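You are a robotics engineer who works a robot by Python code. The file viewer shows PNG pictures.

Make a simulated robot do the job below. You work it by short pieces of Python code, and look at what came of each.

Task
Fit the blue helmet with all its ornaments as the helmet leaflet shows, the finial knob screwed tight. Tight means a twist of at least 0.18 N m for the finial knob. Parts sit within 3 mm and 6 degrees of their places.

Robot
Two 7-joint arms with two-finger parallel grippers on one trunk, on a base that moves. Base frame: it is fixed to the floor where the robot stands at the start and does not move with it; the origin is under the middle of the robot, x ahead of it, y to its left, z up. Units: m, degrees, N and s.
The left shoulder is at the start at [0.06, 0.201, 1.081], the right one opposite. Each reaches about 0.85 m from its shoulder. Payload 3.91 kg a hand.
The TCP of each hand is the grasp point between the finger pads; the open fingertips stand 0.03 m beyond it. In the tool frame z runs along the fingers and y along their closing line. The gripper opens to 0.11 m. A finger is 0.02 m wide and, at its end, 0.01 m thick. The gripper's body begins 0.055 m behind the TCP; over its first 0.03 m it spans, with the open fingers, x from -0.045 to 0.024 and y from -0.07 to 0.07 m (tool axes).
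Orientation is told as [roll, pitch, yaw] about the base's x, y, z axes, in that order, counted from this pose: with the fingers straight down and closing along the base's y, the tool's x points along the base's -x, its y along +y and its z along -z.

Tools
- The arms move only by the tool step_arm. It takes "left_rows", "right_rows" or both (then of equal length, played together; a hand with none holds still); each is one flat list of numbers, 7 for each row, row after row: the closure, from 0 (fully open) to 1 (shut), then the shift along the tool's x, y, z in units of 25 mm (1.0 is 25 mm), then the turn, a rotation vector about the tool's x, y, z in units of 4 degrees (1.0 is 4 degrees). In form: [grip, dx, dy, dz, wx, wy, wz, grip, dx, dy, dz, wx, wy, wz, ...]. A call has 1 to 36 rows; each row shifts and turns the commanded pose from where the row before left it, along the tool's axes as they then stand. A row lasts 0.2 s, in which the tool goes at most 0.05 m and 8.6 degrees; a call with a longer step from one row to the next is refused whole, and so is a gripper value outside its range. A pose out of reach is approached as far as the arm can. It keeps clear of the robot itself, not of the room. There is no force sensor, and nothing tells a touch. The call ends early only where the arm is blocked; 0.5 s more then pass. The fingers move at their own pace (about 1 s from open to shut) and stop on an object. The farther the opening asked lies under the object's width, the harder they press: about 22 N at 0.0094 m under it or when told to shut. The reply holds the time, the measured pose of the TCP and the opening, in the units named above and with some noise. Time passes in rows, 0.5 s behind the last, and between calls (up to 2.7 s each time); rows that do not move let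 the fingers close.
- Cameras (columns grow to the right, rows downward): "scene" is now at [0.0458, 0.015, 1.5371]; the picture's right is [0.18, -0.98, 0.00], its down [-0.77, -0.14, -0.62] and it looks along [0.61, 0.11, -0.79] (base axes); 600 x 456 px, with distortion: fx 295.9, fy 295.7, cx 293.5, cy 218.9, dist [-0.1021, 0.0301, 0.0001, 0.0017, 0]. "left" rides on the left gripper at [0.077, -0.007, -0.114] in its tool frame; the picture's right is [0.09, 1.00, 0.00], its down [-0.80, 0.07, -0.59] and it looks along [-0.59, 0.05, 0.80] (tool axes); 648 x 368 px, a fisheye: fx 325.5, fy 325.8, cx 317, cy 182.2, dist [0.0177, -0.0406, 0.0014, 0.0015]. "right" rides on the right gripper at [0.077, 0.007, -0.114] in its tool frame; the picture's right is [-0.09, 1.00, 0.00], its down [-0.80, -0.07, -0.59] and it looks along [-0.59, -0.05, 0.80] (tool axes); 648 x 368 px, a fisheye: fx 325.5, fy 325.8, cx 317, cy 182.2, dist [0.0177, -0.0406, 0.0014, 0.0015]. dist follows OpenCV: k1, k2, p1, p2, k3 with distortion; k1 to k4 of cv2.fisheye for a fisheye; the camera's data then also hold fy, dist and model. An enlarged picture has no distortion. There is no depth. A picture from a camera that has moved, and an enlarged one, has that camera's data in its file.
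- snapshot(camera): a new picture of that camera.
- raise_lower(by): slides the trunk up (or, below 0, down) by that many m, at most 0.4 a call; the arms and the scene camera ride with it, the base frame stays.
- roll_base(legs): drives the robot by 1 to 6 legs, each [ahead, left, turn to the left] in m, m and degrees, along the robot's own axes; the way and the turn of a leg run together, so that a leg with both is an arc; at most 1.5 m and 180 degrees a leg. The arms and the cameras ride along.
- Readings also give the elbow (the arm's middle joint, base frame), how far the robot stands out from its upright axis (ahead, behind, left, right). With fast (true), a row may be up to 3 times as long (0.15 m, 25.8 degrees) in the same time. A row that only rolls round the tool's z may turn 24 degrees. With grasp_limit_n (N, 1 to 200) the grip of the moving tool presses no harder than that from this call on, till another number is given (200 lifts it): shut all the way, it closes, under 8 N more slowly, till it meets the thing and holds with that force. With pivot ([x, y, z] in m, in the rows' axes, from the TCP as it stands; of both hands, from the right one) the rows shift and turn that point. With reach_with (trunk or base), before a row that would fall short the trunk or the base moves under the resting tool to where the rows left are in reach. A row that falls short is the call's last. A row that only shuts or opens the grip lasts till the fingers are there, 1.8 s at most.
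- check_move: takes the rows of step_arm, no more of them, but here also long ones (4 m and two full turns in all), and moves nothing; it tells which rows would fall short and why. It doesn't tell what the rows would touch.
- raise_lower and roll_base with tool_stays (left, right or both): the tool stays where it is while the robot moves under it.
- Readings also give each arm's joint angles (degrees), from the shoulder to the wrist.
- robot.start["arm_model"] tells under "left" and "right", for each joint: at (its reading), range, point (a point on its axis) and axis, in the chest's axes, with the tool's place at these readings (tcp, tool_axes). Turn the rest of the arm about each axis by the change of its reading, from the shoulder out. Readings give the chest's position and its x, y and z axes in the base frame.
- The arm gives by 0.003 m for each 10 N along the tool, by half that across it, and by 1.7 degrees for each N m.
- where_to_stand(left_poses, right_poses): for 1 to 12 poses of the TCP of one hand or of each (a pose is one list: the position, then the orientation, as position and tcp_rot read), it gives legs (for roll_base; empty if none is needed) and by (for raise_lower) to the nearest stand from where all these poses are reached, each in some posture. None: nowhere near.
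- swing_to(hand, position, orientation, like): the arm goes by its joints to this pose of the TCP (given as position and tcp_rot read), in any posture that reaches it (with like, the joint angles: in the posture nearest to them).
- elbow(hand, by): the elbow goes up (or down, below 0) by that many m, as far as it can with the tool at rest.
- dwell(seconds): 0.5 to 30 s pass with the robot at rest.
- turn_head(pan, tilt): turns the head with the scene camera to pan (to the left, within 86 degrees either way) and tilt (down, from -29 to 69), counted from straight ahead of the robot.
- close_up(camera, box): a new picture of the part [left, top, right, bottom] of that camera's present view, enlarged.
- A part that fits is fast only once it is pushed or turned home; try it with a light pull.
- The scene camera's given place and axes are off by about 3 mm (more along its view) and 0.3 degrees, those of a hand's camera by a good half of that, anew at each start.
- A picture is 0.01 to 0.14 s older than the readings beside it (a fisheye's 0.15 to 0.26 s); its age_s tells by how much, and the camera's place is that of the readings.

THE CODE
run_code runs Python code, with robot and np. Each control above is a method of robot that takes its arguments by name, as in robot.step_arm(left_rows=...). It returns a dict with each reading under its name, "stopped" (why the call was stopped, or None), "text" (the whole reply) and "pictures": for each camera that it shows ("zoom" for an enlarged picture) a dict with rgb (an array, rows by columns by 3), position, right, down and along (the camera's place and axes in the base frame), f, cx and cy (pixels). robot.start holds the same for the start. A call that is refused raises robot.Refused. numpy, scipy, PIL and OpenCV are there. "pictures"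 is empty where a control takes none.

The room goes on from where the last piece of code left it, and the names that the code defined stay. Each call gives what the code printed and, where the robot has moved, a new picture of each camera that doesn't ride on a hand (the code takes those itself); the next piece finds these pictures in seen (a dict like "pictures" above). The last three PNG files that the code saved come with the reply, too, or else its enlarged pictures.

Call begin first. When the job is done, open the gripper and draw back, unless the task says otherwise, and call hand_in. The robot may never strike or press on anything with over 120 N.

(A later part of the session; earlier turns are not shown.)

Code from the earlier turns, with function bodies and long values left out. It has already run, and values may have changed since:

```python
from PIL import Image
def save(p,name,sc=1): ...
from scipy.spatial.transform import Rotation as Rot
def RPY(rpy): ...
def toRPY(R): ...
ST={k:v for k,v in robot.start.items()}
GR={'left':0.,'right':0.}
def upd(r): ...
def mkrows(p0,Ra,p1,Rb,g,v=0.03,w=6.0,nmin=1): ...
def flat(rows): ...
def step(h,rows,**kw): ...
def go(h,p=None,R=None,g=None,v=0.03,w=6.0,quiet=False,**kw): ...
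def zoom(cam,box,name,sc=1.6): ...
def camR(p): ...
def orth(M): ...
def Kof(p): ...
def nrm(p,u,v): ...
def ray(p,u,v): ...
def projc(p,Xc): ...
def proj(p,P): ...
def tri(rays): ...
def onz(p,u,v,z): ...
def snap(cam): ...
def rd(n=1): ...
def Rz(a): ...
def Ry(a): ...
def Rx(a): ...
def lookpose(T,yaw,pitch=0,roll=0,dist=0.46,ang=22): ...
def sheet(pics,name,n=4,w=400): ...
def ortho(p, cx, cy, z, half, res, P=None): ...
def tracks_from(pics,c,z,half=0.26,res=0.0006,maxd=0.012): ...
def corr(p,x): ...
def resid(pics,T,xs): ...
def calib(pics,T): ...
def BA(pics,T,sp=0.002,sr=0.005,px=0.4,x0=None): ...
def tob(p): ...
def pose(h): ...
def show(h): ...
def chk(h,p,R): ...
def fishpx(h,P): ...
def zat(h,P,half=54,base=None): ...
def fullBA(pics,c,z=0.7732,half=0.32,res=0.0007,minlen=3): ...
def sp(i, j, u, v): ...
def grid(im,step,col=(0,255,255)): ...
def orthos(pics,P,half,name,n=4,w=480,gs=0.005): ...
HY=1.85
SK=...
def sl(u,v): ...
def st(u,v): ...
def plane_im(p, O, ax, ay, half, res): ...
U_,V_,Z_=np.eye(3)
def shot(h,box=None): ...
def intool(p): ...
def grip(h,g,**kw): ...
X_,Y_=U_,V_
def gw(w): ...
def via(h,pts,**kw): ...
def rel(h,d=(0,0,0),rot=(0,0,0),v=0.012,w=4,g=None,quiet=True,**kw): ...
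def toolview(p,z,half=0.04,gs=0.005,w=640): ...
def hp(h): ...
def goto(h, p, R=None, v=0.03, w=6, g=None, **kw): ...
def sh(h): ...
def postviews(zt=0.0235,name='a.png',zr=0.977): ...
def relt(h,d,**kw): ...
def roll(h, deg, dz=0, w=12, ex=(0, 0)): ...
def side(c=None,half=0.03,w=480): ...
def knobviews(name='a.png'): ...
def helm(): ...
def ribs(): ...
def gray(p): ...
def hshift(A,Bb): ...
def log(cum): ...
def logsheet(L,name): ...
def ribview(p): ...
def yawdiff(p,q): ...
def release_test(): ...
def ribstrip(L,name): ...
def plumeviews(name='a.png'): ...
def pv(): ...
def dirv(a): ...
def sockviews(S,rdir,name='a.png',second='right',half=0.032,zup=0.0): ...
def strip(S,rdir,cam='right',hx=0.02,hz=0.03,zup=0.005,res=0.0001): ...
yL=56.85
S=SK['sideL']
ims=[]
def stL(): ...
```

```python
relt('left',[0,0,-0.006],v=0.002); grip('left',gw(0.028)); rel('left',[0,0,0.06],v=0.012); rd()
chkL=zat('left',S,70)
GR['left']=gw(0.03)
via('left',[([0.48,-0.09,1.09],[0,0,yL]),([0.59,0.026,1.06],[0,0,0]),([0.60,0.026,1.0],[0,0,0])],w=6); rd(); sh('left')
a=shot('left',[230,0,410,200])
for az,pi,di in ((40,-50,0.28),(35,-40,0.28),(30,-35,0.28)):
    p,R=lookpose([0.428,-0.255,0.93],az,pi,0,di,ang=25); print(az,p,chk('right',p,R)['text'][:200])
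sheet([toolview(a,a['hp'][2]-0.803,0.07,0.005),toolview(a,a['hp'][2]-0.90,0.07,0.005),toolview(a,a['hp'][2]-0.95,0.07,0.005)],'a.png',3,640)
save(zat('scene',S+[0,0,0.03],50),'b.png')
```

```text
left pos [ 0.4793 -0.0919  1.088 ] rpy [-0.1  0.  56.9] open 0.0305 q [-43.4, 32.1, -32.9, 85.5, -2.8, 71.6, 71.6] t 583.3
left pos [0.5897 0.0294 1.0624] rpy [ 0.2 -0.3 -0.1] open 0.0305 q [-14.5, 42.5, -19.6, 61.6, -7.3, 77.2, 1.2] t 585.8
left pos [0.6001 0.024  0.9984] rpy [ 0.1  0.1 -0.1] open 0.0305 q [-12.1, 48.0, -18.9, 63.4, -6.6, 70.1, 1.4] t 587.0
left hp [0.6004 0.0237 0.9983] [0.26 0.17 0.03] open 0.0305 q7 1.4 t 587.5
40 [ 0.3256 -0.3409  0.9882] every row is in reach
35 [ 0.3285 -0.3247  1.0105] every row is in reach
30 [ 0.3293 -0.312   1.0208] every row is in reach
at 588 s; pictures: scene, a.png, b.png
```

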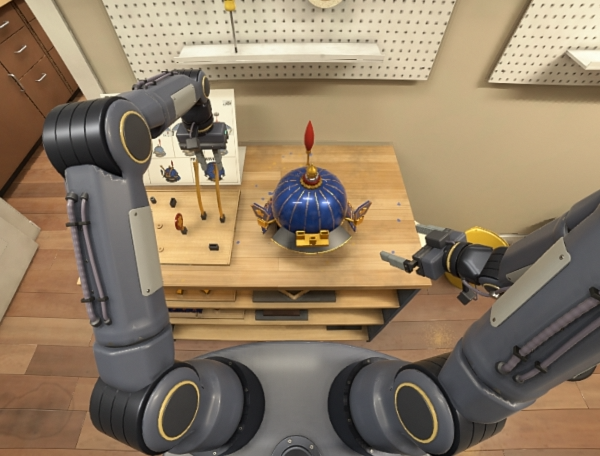

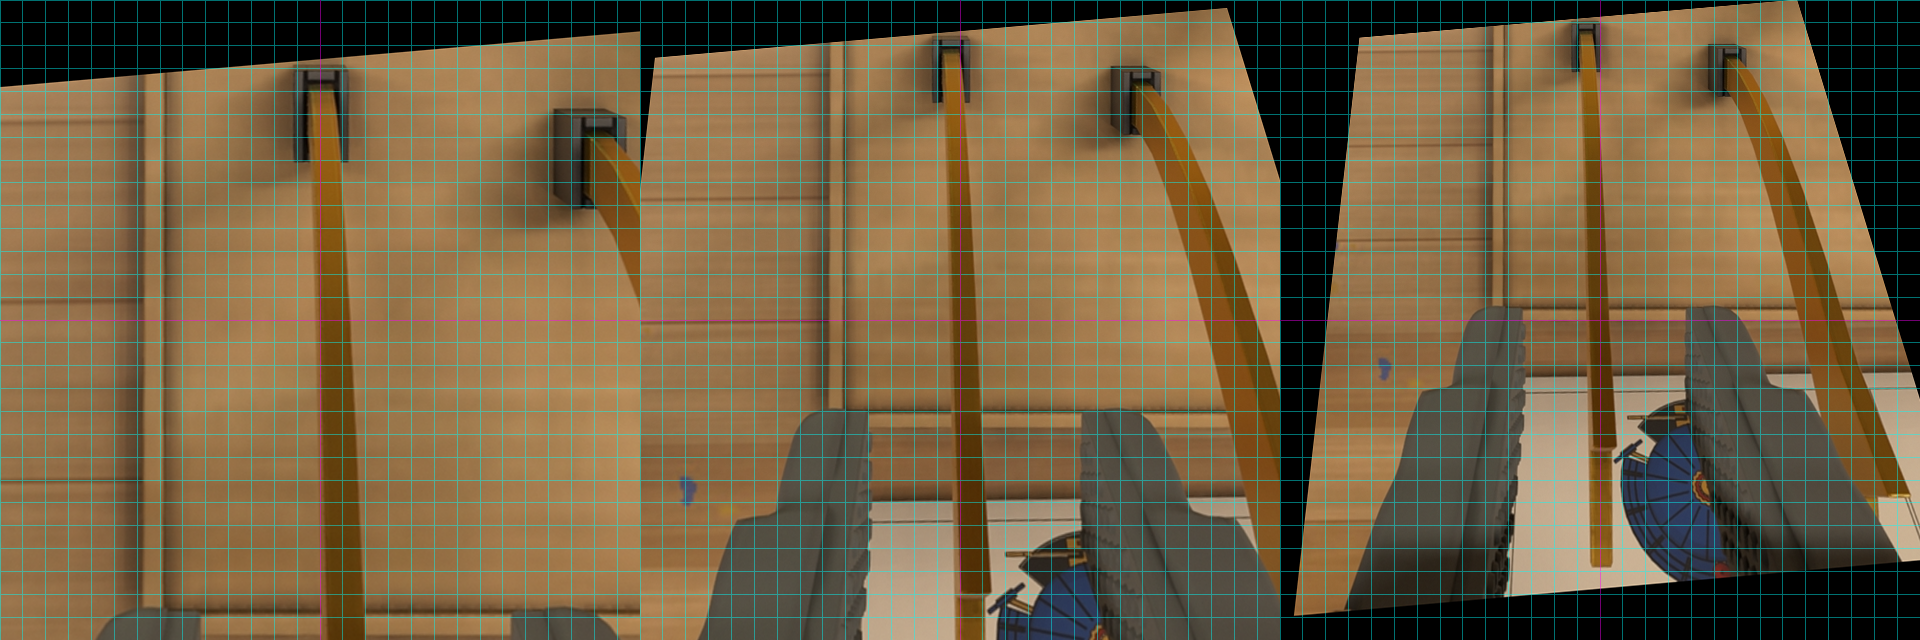

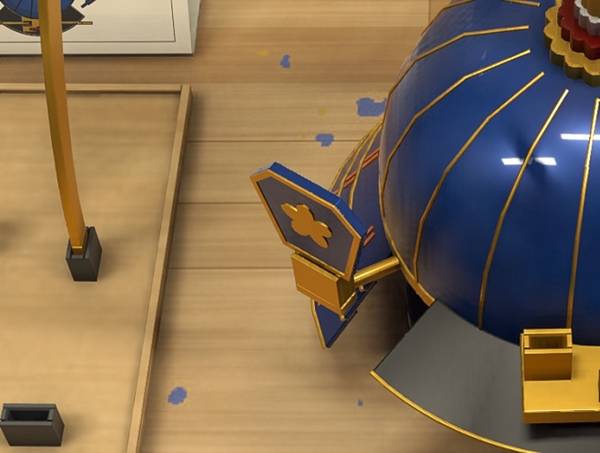

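```python
p,R=lookpose([0.428,-0.255,0.935],40,-50,0,0.315,ang=25); print(p)
via('right',[([0.31,-0.42,1.0],R),(p,R)]); rd()
relt('left',[0,0.0002,0.04],v=0.012); relt('left',[0,0,0.047],v=0.01); rd(); sh('left')
a=shot('left',[230,0,410,200])
b=zat('right',[0.428,-0.255,0.94],80)
sheet([toolview(a,a['hp'][2]-0.803,0.06,0.005),toolview(a,0.01,0.03,0.005),grid(plane_im(b,[0.428,-0.24,0.94],dirv(HY-90),Z_,0.064,0.0002),50)],'a.png',3,640)
```

```text
[ 0.2997 -0.3626  1.0022]
right pos [ 0.3102 -0.4208  1.0016] rpy [  0.2 -50.3  39.9] open 0.1101 q [-21.1, -10.1, -54.2, 147.6, 60.4, 28.1, -133.2] t 588.6
NOT OK (array([ 0.2997, -0.3626,  1.0022]), array([[-0.4924, -0.6428,  0.5868],
       [-0.4132,  0.766 ,  0.4924],
       [-0.766 ,  0.    , -0.6428]])) right hand would fall short: row 2 (row 2: joint 4 at its end (1 is at the shoulder); short by 0.021 m and 0.0 degrees; the last pose is in reach with the trunk moved by -0.05 m; with reach_with the robot looks for a place from which the rows are in reach)
left hp [0.6007 0.0238 0.9125] [0.21 0.09 0.08] open 0.0305 q7 0.5 t 592.4
at 592 s; pictures: scene, a.png
```

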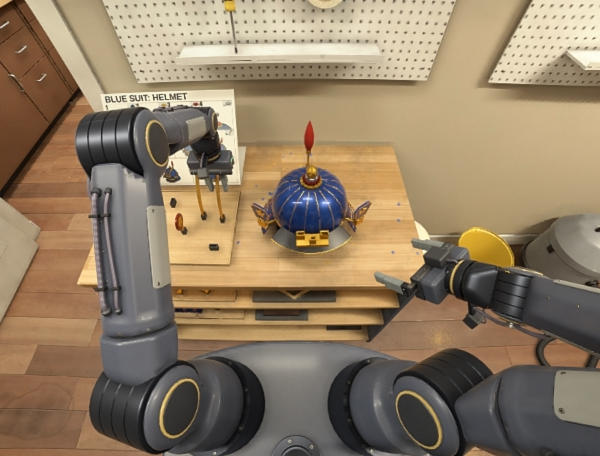

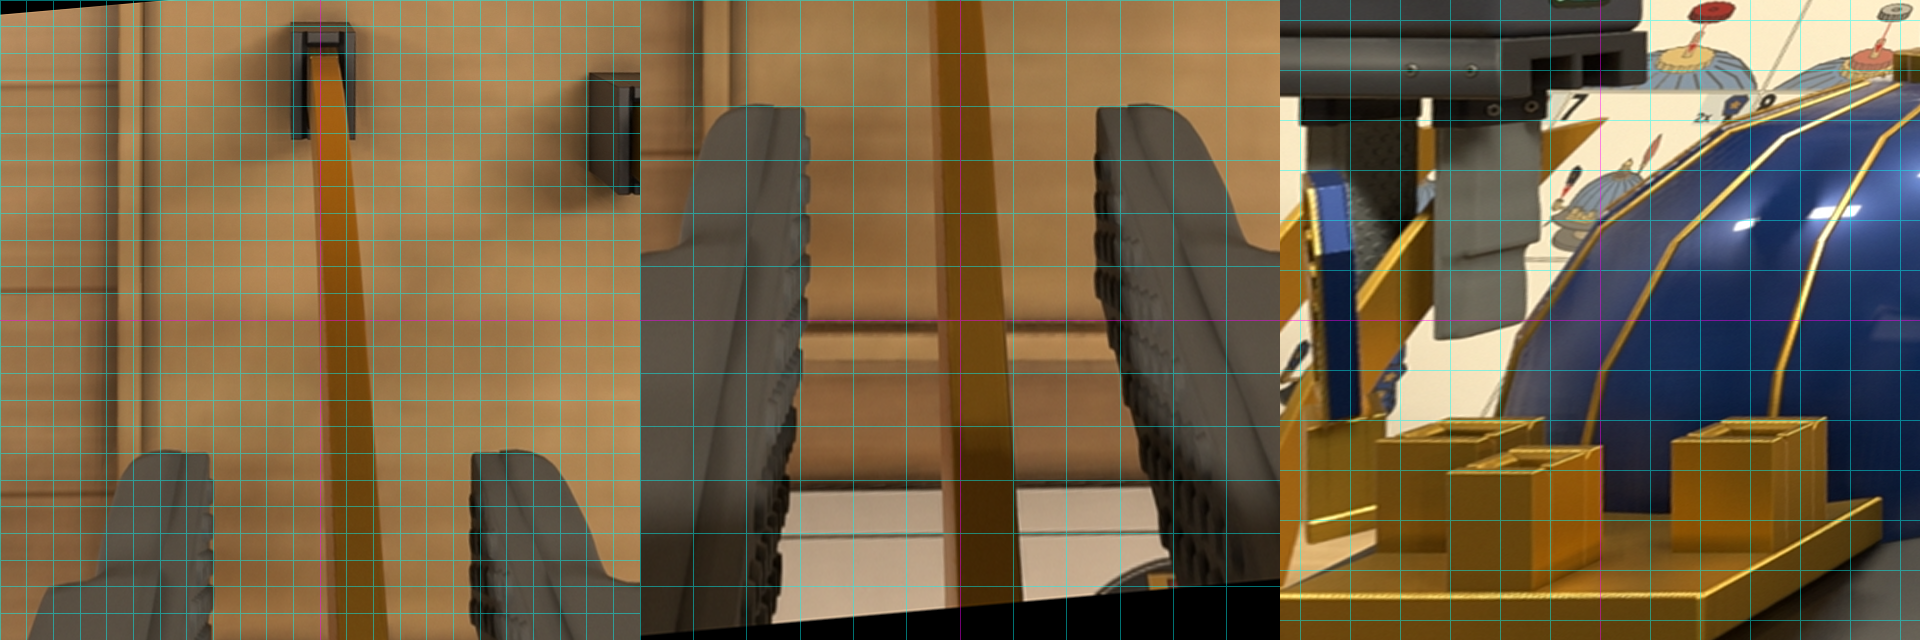

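```python
relt('left',[0,0.0006,0]); grip('left',1.0); rd(); sh('left')
a0=shot('left',[230,0,410,200])
rel('left',[0,0,0.028],v=0.004); rd(); sh('left')
a1=shot('left',[230,0,410,200])
def tv(p,c,half=0.02,gs=0.002,w=640):
    return grid(plane_im(intool(p),c,Y_,X_,half,2*half/w),gs/(2*half/w))
sheet([tv(a0,[0.04,0,0.11]),tv(a1,[0.04,0,0.128])],'a.png',2,640)
print(chk('right',[0.325,-0.37,0.99],[0,-48,42])['text'])
```

```text
left hp [0.5992 0.0252 0.9121] [0.15 0.24 0.02] open 0.0046 q7 0.4 t 593.9
left hp [0.5991 0.0232 0.9397] [ 0.32  0.16 -0.03] open 0.0046 q7 0.7 t 596.1
every row is in reach
at 596 s; pictures: scene, a.png
```

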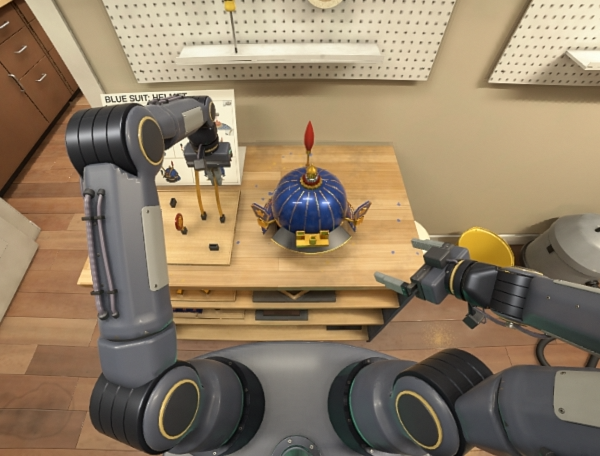

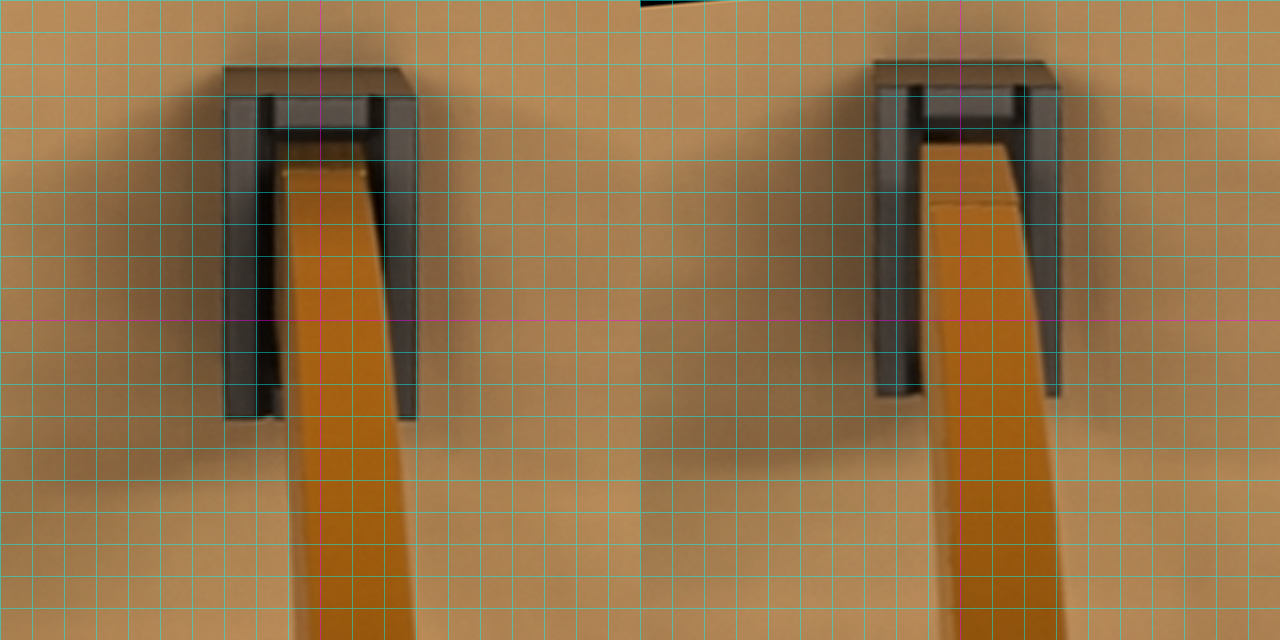

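```python
yH=HY-90; S=SK['hornR']; FOOT=np.array([0.0445,0.0002,0.128])
def tcp_for(S,yaw,foot,gap,pitch=0):
    R=RPY([0,pitch,yaw]); return S+[0,0,gap]-R@foot
pT=tcp_for(S,yH,FOOT,0.016); print(pT)
ok=via('left',[([0.585,0.024,1.12],[0,0,0]),([0.41,-0.05,1.15],[0,0,-45]),([0.415,-0.29,1.15],[0,0,yH]),([pT[0],pT[1],1.10],[0,0,yH])],v=0.025)
rd(); goto('left',pT,[0,0,yH],v=0.01); rd(); sh('left')
def hornviews(S,name='a.png',half=0.04,zup=0.02):
    a=zat('left',S,54); b=zat('right',S+[0,0,zup],54)
    c=a['hR'].T@(S-a['hp']); print('socket in tool',c)
    sheet([tv(a,[FOOT[0],0,c[2]]),grid(plane_im(b,S+[0,0,zup],dirv(HY-90),Z_,half,2*half/640),0.005/(2*half/640))],name,2,640)
    return a,b
a,b=hornviews(S)
```

```text
[ 0.4304 -0.3139  1.0615]
left pos [0.5862 0.0247 1.1209] rpy [ 0.1  0.2 -0.1] open 0.0046 q [-16.5, 41.2, -20.2, 53.8, -7.1, 87.4, 1.1] t 598.2
left pos [ 0.4105 -0.0505  1.1506] rpy [  0.1   0.1 -44.7] open 0.0046 q [-30.5, 13.6, -9.8, 93.3, -16.6, 80.9, -20.4] t 600.3
left pos [ 0.4158 -0.2916  1.151 ] rpy [  0.3  -0.2 -87.7] open 0.0046 q [-44.2, 39.6, 3.7, 69.6, -15.9, 85.7, -37.4] t 602.7
left pos [ 0.4303 -0.3135  1.0973] rpy [ -0.1   0.1 -88.3] open 0.0046 q [-43.4, 45.9, 3.6, 69.7, -16.5, 79.8, -37.1] t 603.8
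left hp [ 0.4292 -0.3147  1.0616] [ -0.19   0.03 -88.39] open 0.0046 q7 -36.3 t 605.9
socket in tool [0.0452 0.0017 0.1441]
at 606 s; pictures: scene, a.png
```

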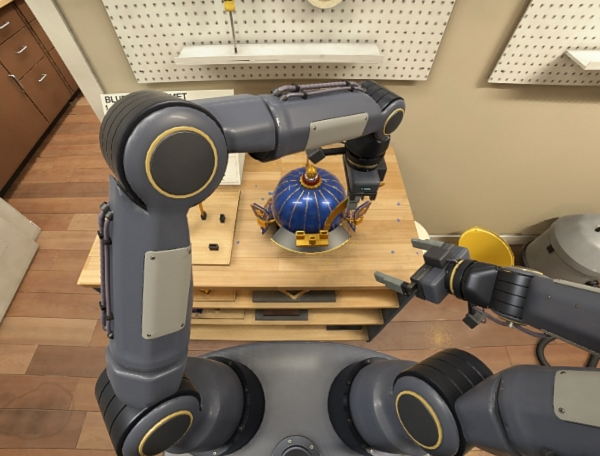

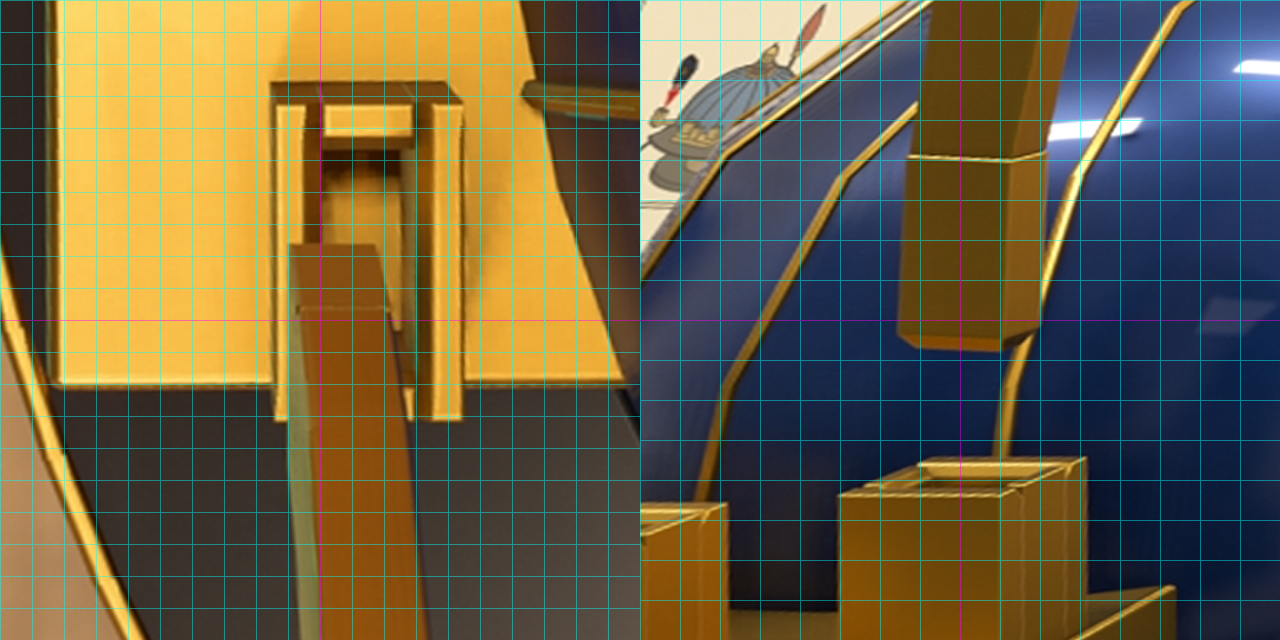

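```python
def relp(h,d,rot,foot,**kw):
    p,R=hp(h); f=R@np.array(foot,float); Q=Rot.from_rotvec(np.radians(rot)).as_matrix()
    return rel(h,np.array(d,float)+f-Q@f,rot,**kw)
relp('left',dirv(HY)*0.0028+dirv(HY+90)*0.0038+[0,0,-0.012],-3.2*dirv(HY),FOOT,v=0.004,w=1); rd(); sh('left')
def hornviews(S,name='a.png',half=0.04,zup=0.02):
    a=zat('left',S,54); b=zat('right',S+[0,0,zup],54)
    c=a['hR'].T@(S-a['hp']); print('socket in tool',c,'foot',a['hp']+a['hR']@FOOT-S)
    sheet([grid(plane_im(a,S,dirv(HY-90),dirv(HY),0.02,0.04/640),32),grid(plane_im(b,S+[0,0,zup],dirv(HY-90),Z_,half,2*half/640),0.005/(2*half/640))],name,2,640)
    return a,b
a,b=hornviews(S,half=0.02,zup=0.012)
```

```text
left hp [ 0.4318 -0.3036  1.0526] [  0.12  -3.22 -88.41] open 0.0046 q7 -37.8 t 607.5
socket in tool [ 0.0418 -0.002   0.1329] foot [0.0021 0.003  0.0048]
at 608 s; pictures: scene, a.png
```

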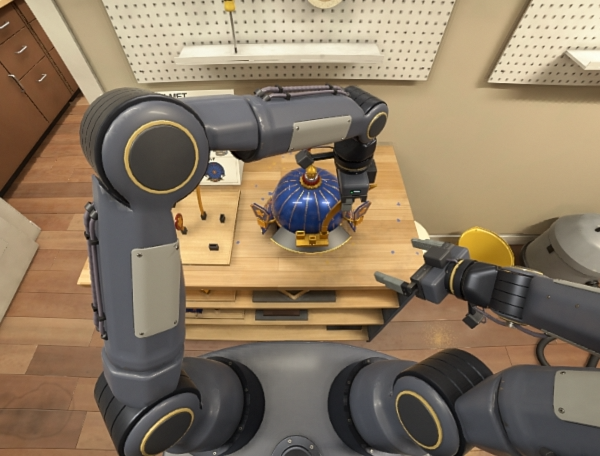

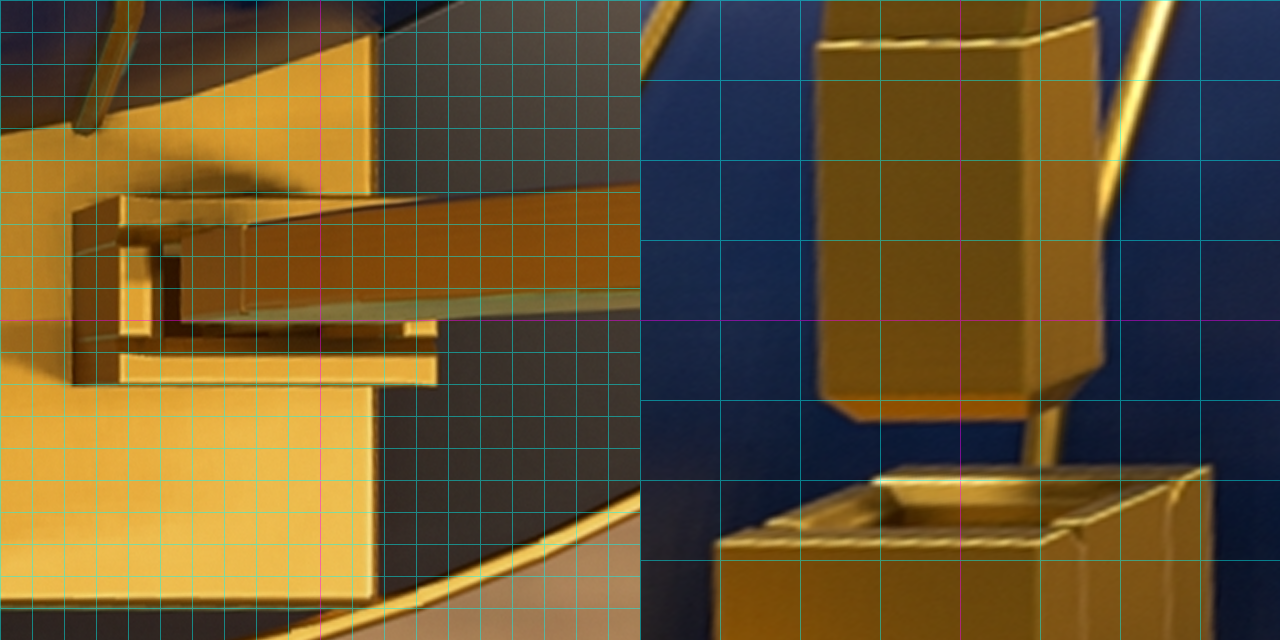

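```python
relp('left',dirv(HY)*-0.0004+dirv(HY+90)*-0.00065+[0,0,-0.002],0.5*dirv(HY),FOOT,v=0.004,w=1)
rel('left',[0,0,-0.012],v=0.002); rd(); sh('left')
a,b=hornviews(S,half=0.02,zup=0.005)
```

```text
left hp [ 0.431  -0.306   1.0365] [  0.11  -2.55 -88.38] open 0.0046 q7 -37.3 t 610.2
socket in tool [ 0.0419 -0.0009  0.1173] foot [ 0.0011  0.0021 -0.0108]
at 610 s; pictures: scene, a.png
```

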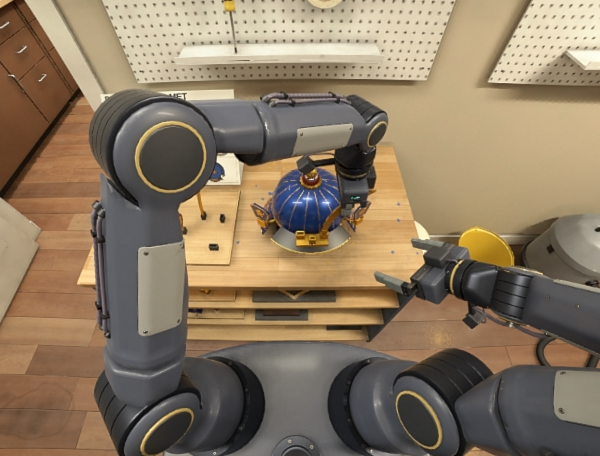

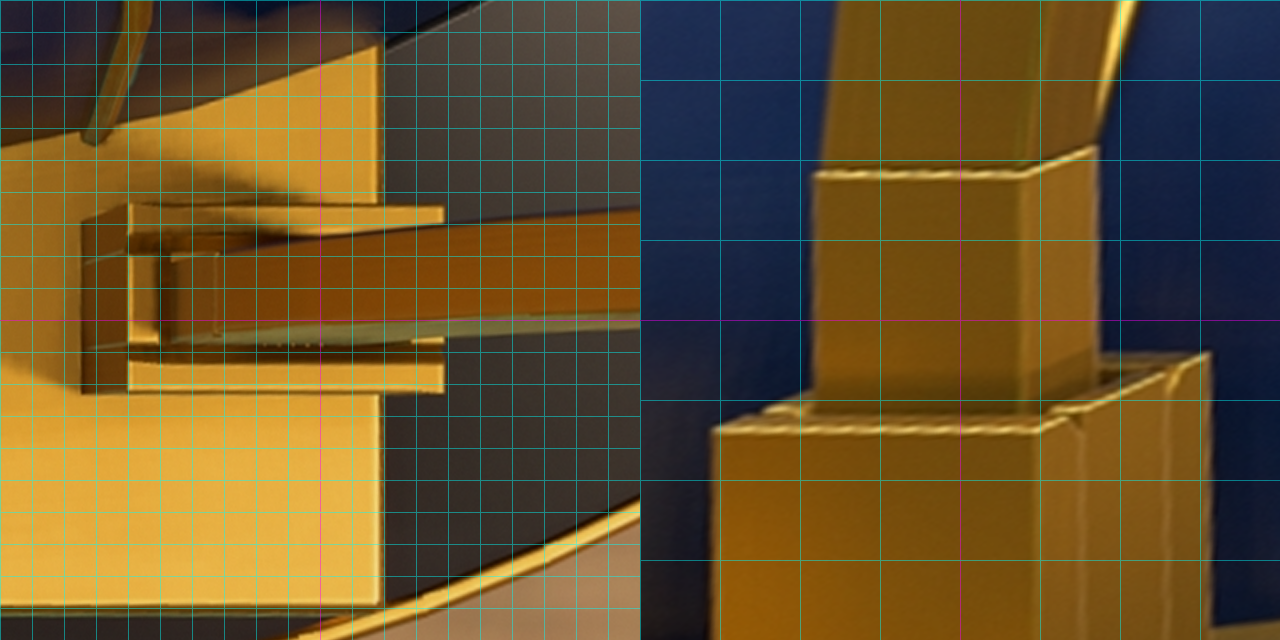

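```python
ims=[]
def stH(): return strip(S,HY-90,hx=0.02,hz=0.03)
rel('left',[0,-0.0003,-0.010],v=0.002); rd(); ims.append(stH()); sh('left')
for i in range(3):
    rel('left',[0,0,-0.002],v=0.002); rd(); ims.append(stH()); sh('left')
sheet(ims,'a.png',4,400)
```

```text
left hp [ 0.4309 -0.3061  1.028 ] [  0.14  -2.62 -88.44] open 0.0046 q7 -37.1 t 612.3
left hp [ 0.4293 -0.3065  1.0248] [  0.08  -2.63 -88.37] open 0.0046 q7 -37.1 t 613.3
left hp [ 0.4306 -0.3062  1.024 ] [  0.16  -2.53 -88.38] open 0.0046 q7 -37.1 t 614.2
left hp [ 0.4317 -0.3076  1.0245] [  0.1   -2.48 -88.35] open 0.0046 q7 -37.0 t 615.1
at 615 s; pictures: scene, a.png
```

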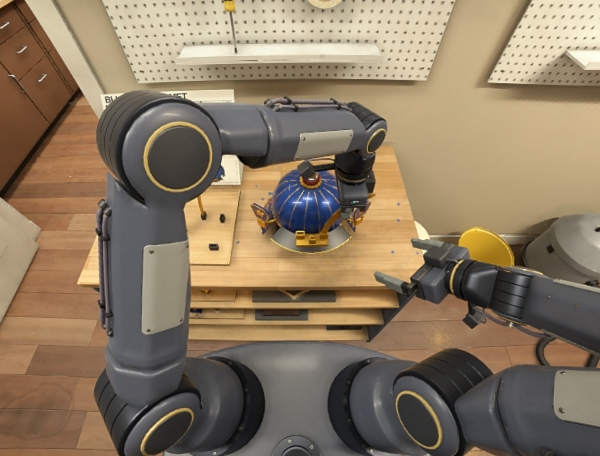

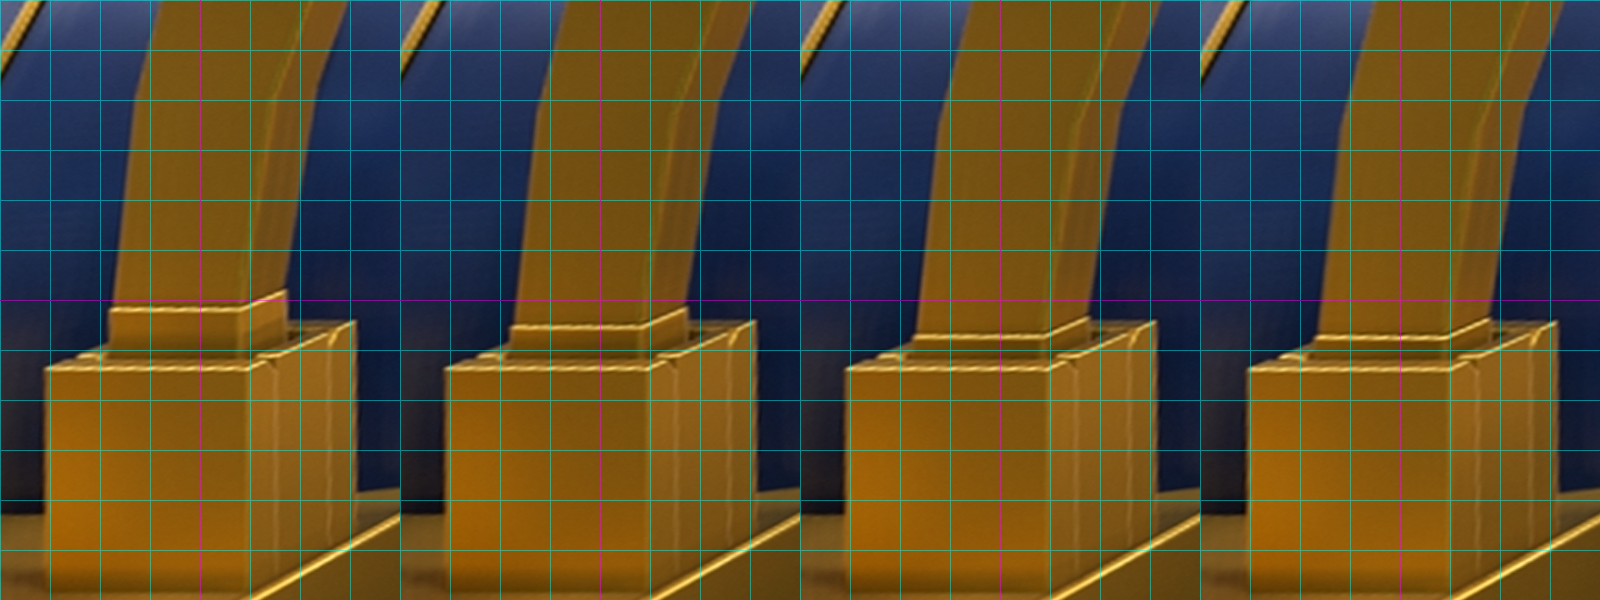

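```python
rel('left',[0,0,0.002],v=0.002); grip('left',gw(0.03)); rd(); ims=[stH()]
rel('left',[0,0,0.05],v=0.012); rel('left',[0,0,0.07],v=0.03); rd(); ims.append(stH())
save(zat('right',[0.43,-0.3,0.99],130),'b.png')
via('left',[([0.41,-0.05,1.15],[0,0,-45]),([0.595,0.082,1.07],[0,0,0]),([0.6075,0.082,1.0],[0,0,0])],w=6); rd(); sh('left')
a=shot('left',[230,0,410,200])
sheet([toolview(a,a['hp'][2]-0.803,0.07,0.005),toolview(a,a['hp'][2]-0.90,0.07,0.005),toolview(a,a['hp'][2]-0.95,0.07,0.005)],'a.png',3,640)
sheet(ims,'c.png',2,400)
```

```text
left pos [ 0.4102 -0.0481  1.1505] rpy [  0.2   0.1 -45.1] open 0.03 q [-29.1, 13.4, -8.2, 93.3, -17.2, 81.3, -20.5] t 622.2
left pos [0.5925 0.0817 1.0688] rpy [-0.3  0.   0.4] open 0.03 q [-9.5, 42.4, -21.2, 57.3, -5.7, 80.0, -5.1] t 624.3
left pos [0.6088 0.0817 1.0014] rpy [-0.1  0.1 -0.2] open 0.03 q [-6.5, 48.5, -20.2, 58.6, -5.0, 72.3, -5.9] t 626.1
left hp [0.6097 0.0822 1.0007] [-0.12  0.07 -0.25] open 0.03 q7 -5.9 t 626.6
at 627 s; pictures: scene, b.png, a.png, c.png
```

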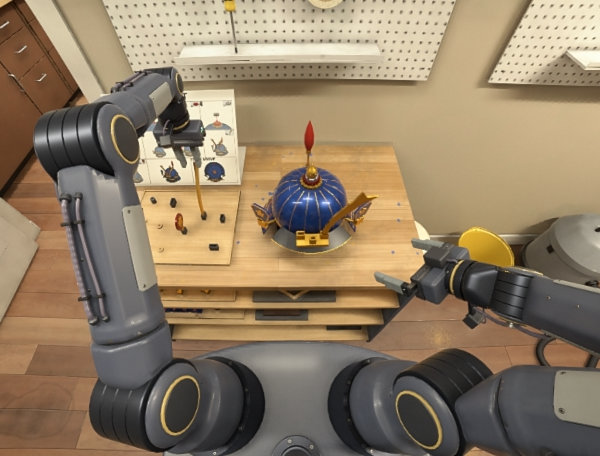

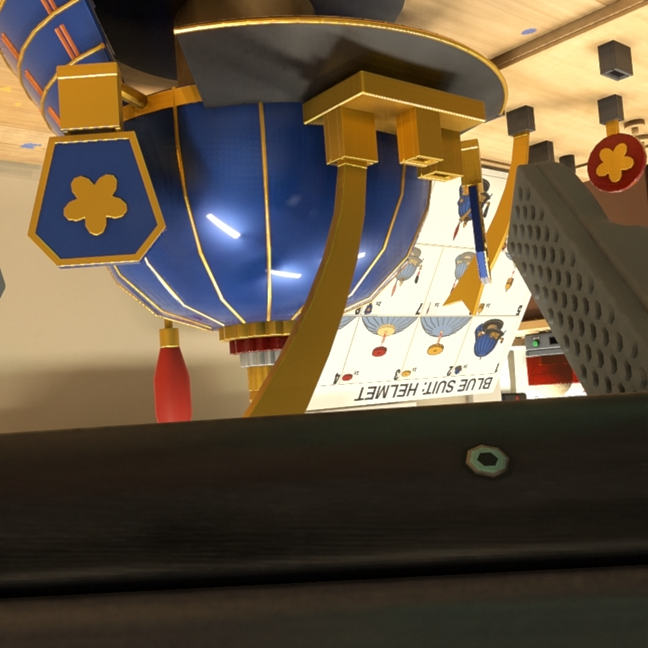

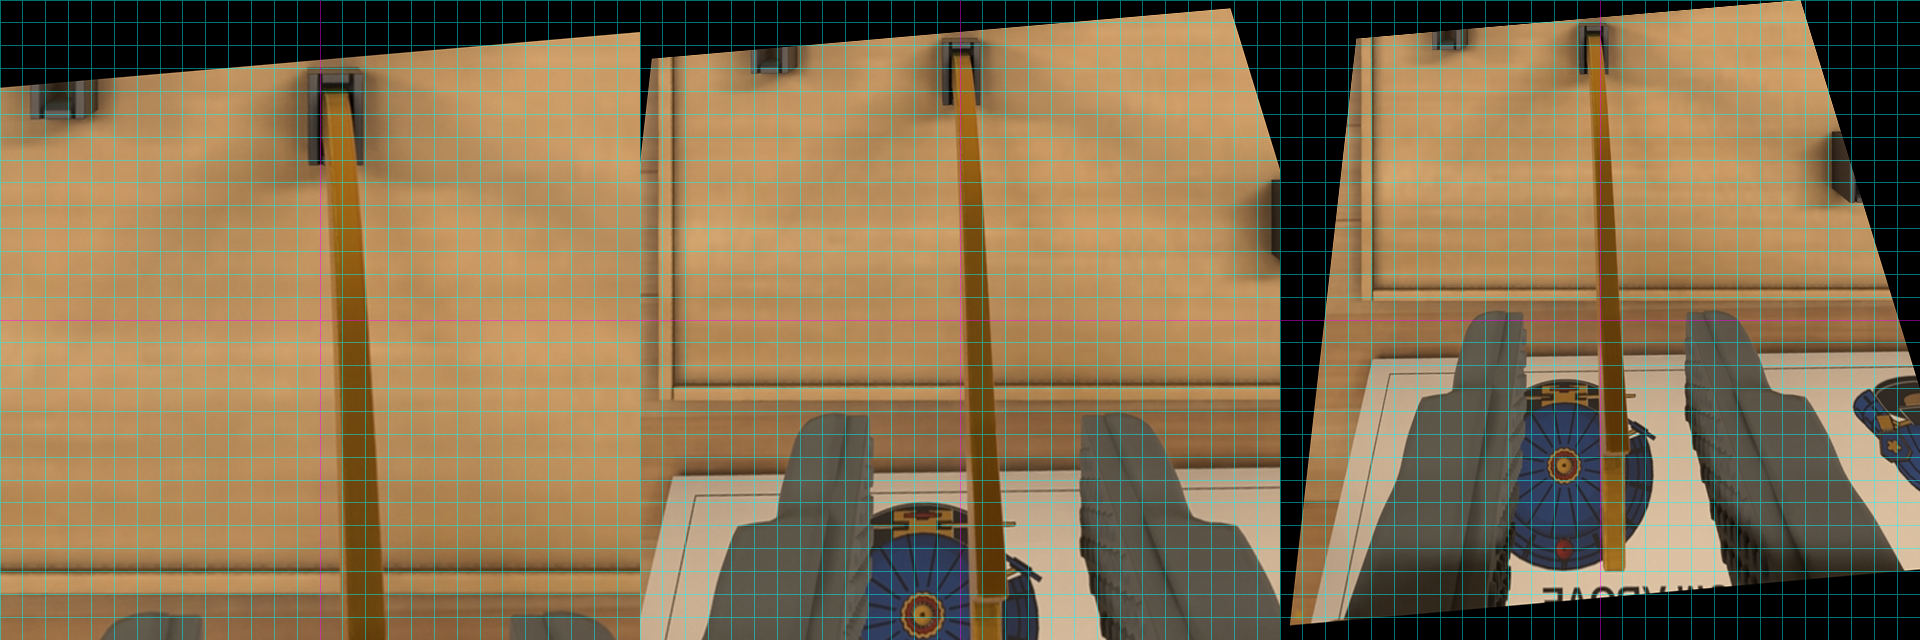

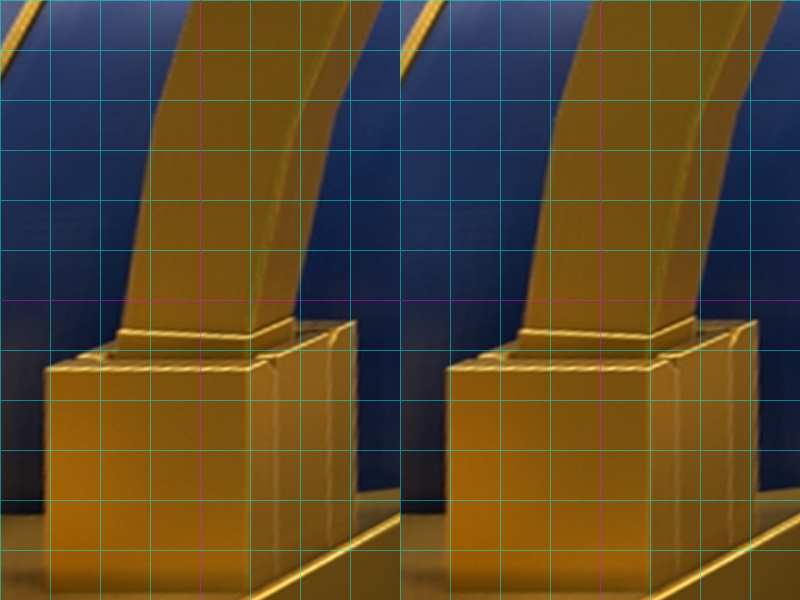

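```python
relt('left',[0,0.0034,0.01]); relt('left',[0,0,0.078],v=0.012); rd(); sh('left')
a=shot('left',[230,0,410,200])
sheet([tv(a,[0.04,0,a['hp'][2]-0.803]),toolview(a,0.01,0.03,0.005)],'a.png',2,640)
```

```text
left hp [0.6084 0.0857 0.915 ] [-0.05 -0.03 -0.24] open 0.03 q7 -6.5 t 629.5
at 630 s; pictures: scene, a.png
```

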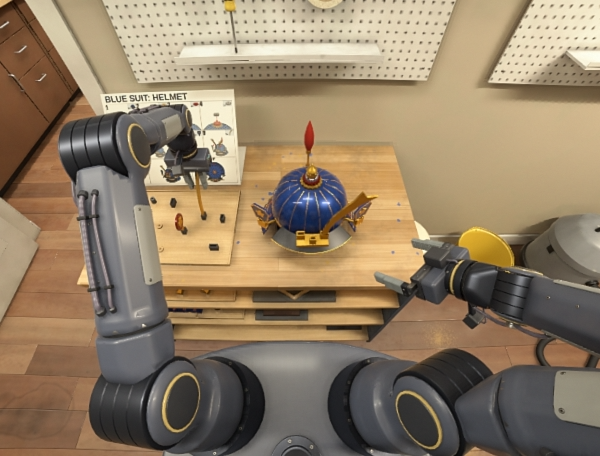

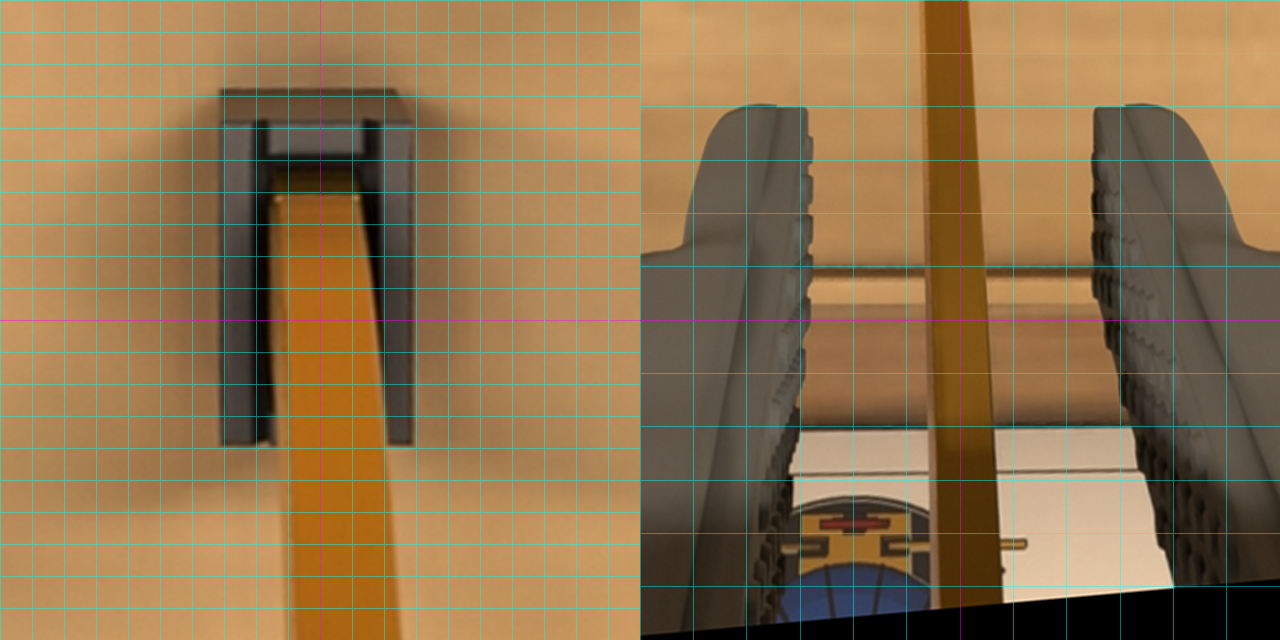

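```python
relt('left',[-0.0012,-0.0003,0.002]); grip('left',1.0); rd(); sh('left')
rel('left',[0,0,0.028],v=0.004); rd(); sh('left')
a1=shot('left',[230,0,410,200]); Image.fromarray(tv(a1,[0.04,0,0.128])).save('b.png')
assert 0.003<ST['left_opening']<0.006
yH=HY+90; S=SK['hornL']
pT=tcp_for(S,yH,FOOT,0.016,-2.6); print(pT)
ok=via('left',[([0.59,0.085,1.12],[0,0,0]),([0.44,0.0,1.14],[0,0,yH]),([pT[0],pT[1],1.12],[0,-2.6,yH])],v=0.025)
rd(); goto('left',pT,[0,-2.6,yH],v=0.01); rd(); sh('left')
a,b=hornviews(S,half=0.03,zup=0.02)
```

```text
left hp [0.6093 0.0849 0.9117] [ 0.06  0.16 -0.11] open 0.0046 q7 -6.3 t 631.6
left hp [0.6093 0.0846 0.9397] [ 0.26  0.05 -0.12] open 0.0046 q7 -6.2 t 634.1
[ 0.4263 -0.1724  1.0634]
left pos [0.589  0.0834 1.1188] rpy [0.  0.  0.1] open 0.0046 q [-9.9, 40.7, -20.1, 50.8, -7.0, 88.3, -5.4] t 636.3
left pos [ 0.4418 -0.0002  1.1415] rpy [ 0.1 -0.1 91.7] open 0.0046 q [-45.8, 18.9, -41.6, 89.2, -7.7, 78.5, 98.9] t 640.0
left pos [ 0.4267 -0.171   1.1183] rpy [-0.2 -2.3 91.8] open 0.0046 q [-59.4, 32.4, -36.1, 86.6, -1.6, 76.3, 118.3] t 642.5
left hp [ 0.4264 -0.1735  1.0647] [ 0.19 -2.5  91.95] open 0.0046 q7 117.8 t 645.1
socket in tool [ 0.0439 -0.0001  0.1454] foot [-0.0002 -0.0013  0.0173]
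at 645 s; pictures: scene, b.png, a.png
```

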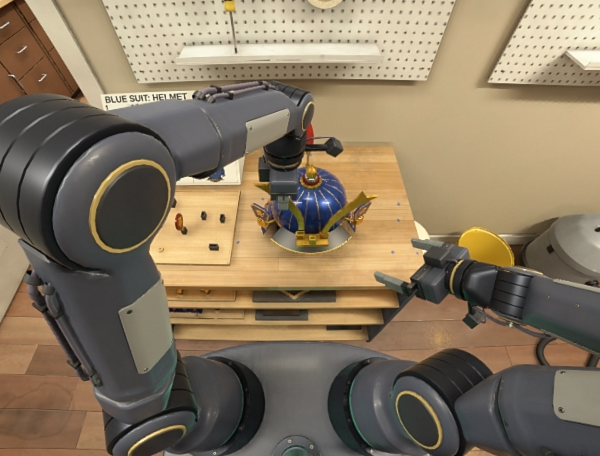

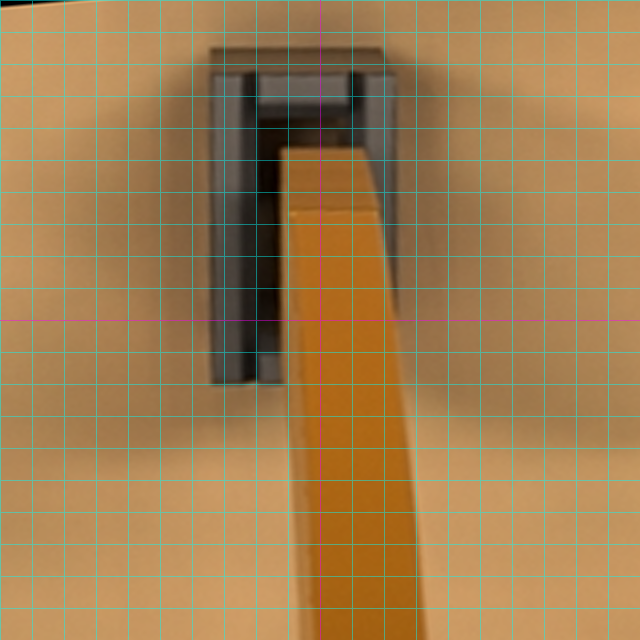

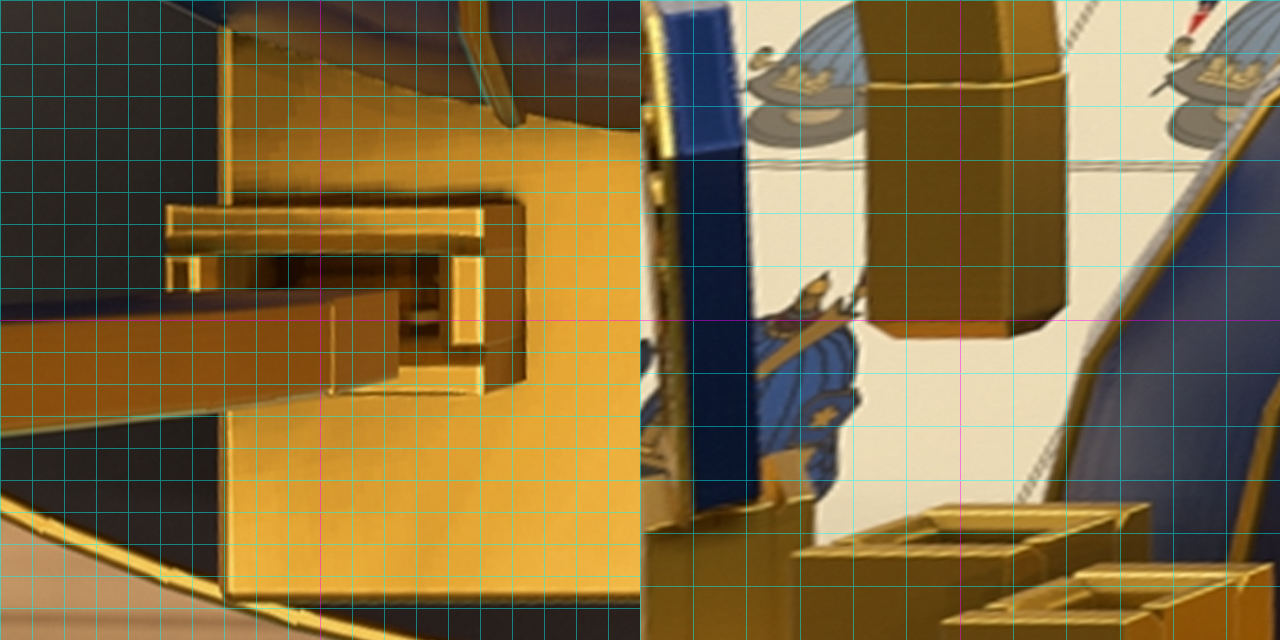

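```python
S=SK['hornL']
print(S, hp('left'))
rel('left',[0.0017,0.0015,-0.012])
rd()
print(hp('left'))
hornviews(S,half=0.02,zup=0.012)
```

```text
[ 0.4273 -0.211   0.9175] (array([ 0.4264, -0.1735,  1.0647]), array([[ 0.034 , -0.9994, -0.0048],
       [-0.9985, -0.0342,  0.0435],
       [-0.0437,  0.0033, -0.999 ]]))
(array([ 0.428 , -0.1701,  1.0509]), array([[ 0.033 , -0.9994, -0.0029],
       [-0.9985, -0.0331,  0.0427],
       [-0.0428,  0.0015, -0.9991]]))
socket in tool [0.0466 0.0019 0.1315] foot [0.0016 0.002  0.0036]
at 646 s; pictures: scene, a.png
```

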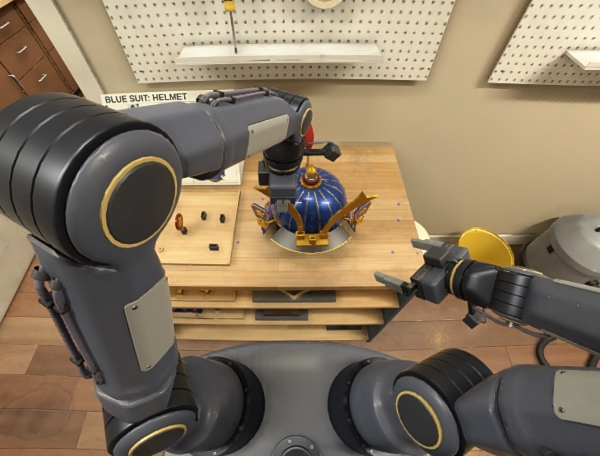

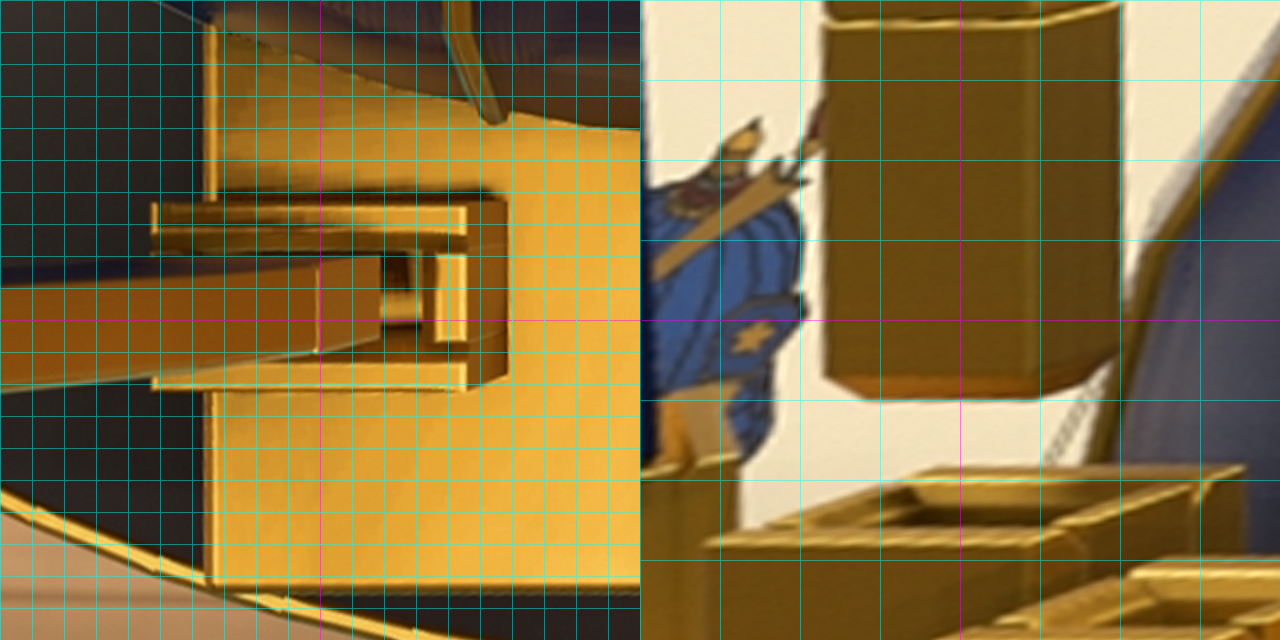

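```python
rel('left',[0,0,-0.009],v=0.002)
rd()
print(hp('left')[0])
hornviews(S,half=0.02,zup=0.012)
```

```text
[ 0.4277 -0.1697  1.0425]
socket in tool [0.0465 0.0014 0.1232] foot [ 0.0011  0.0022 -0.0047]
at 648 s; pictures: scene, a.png
```

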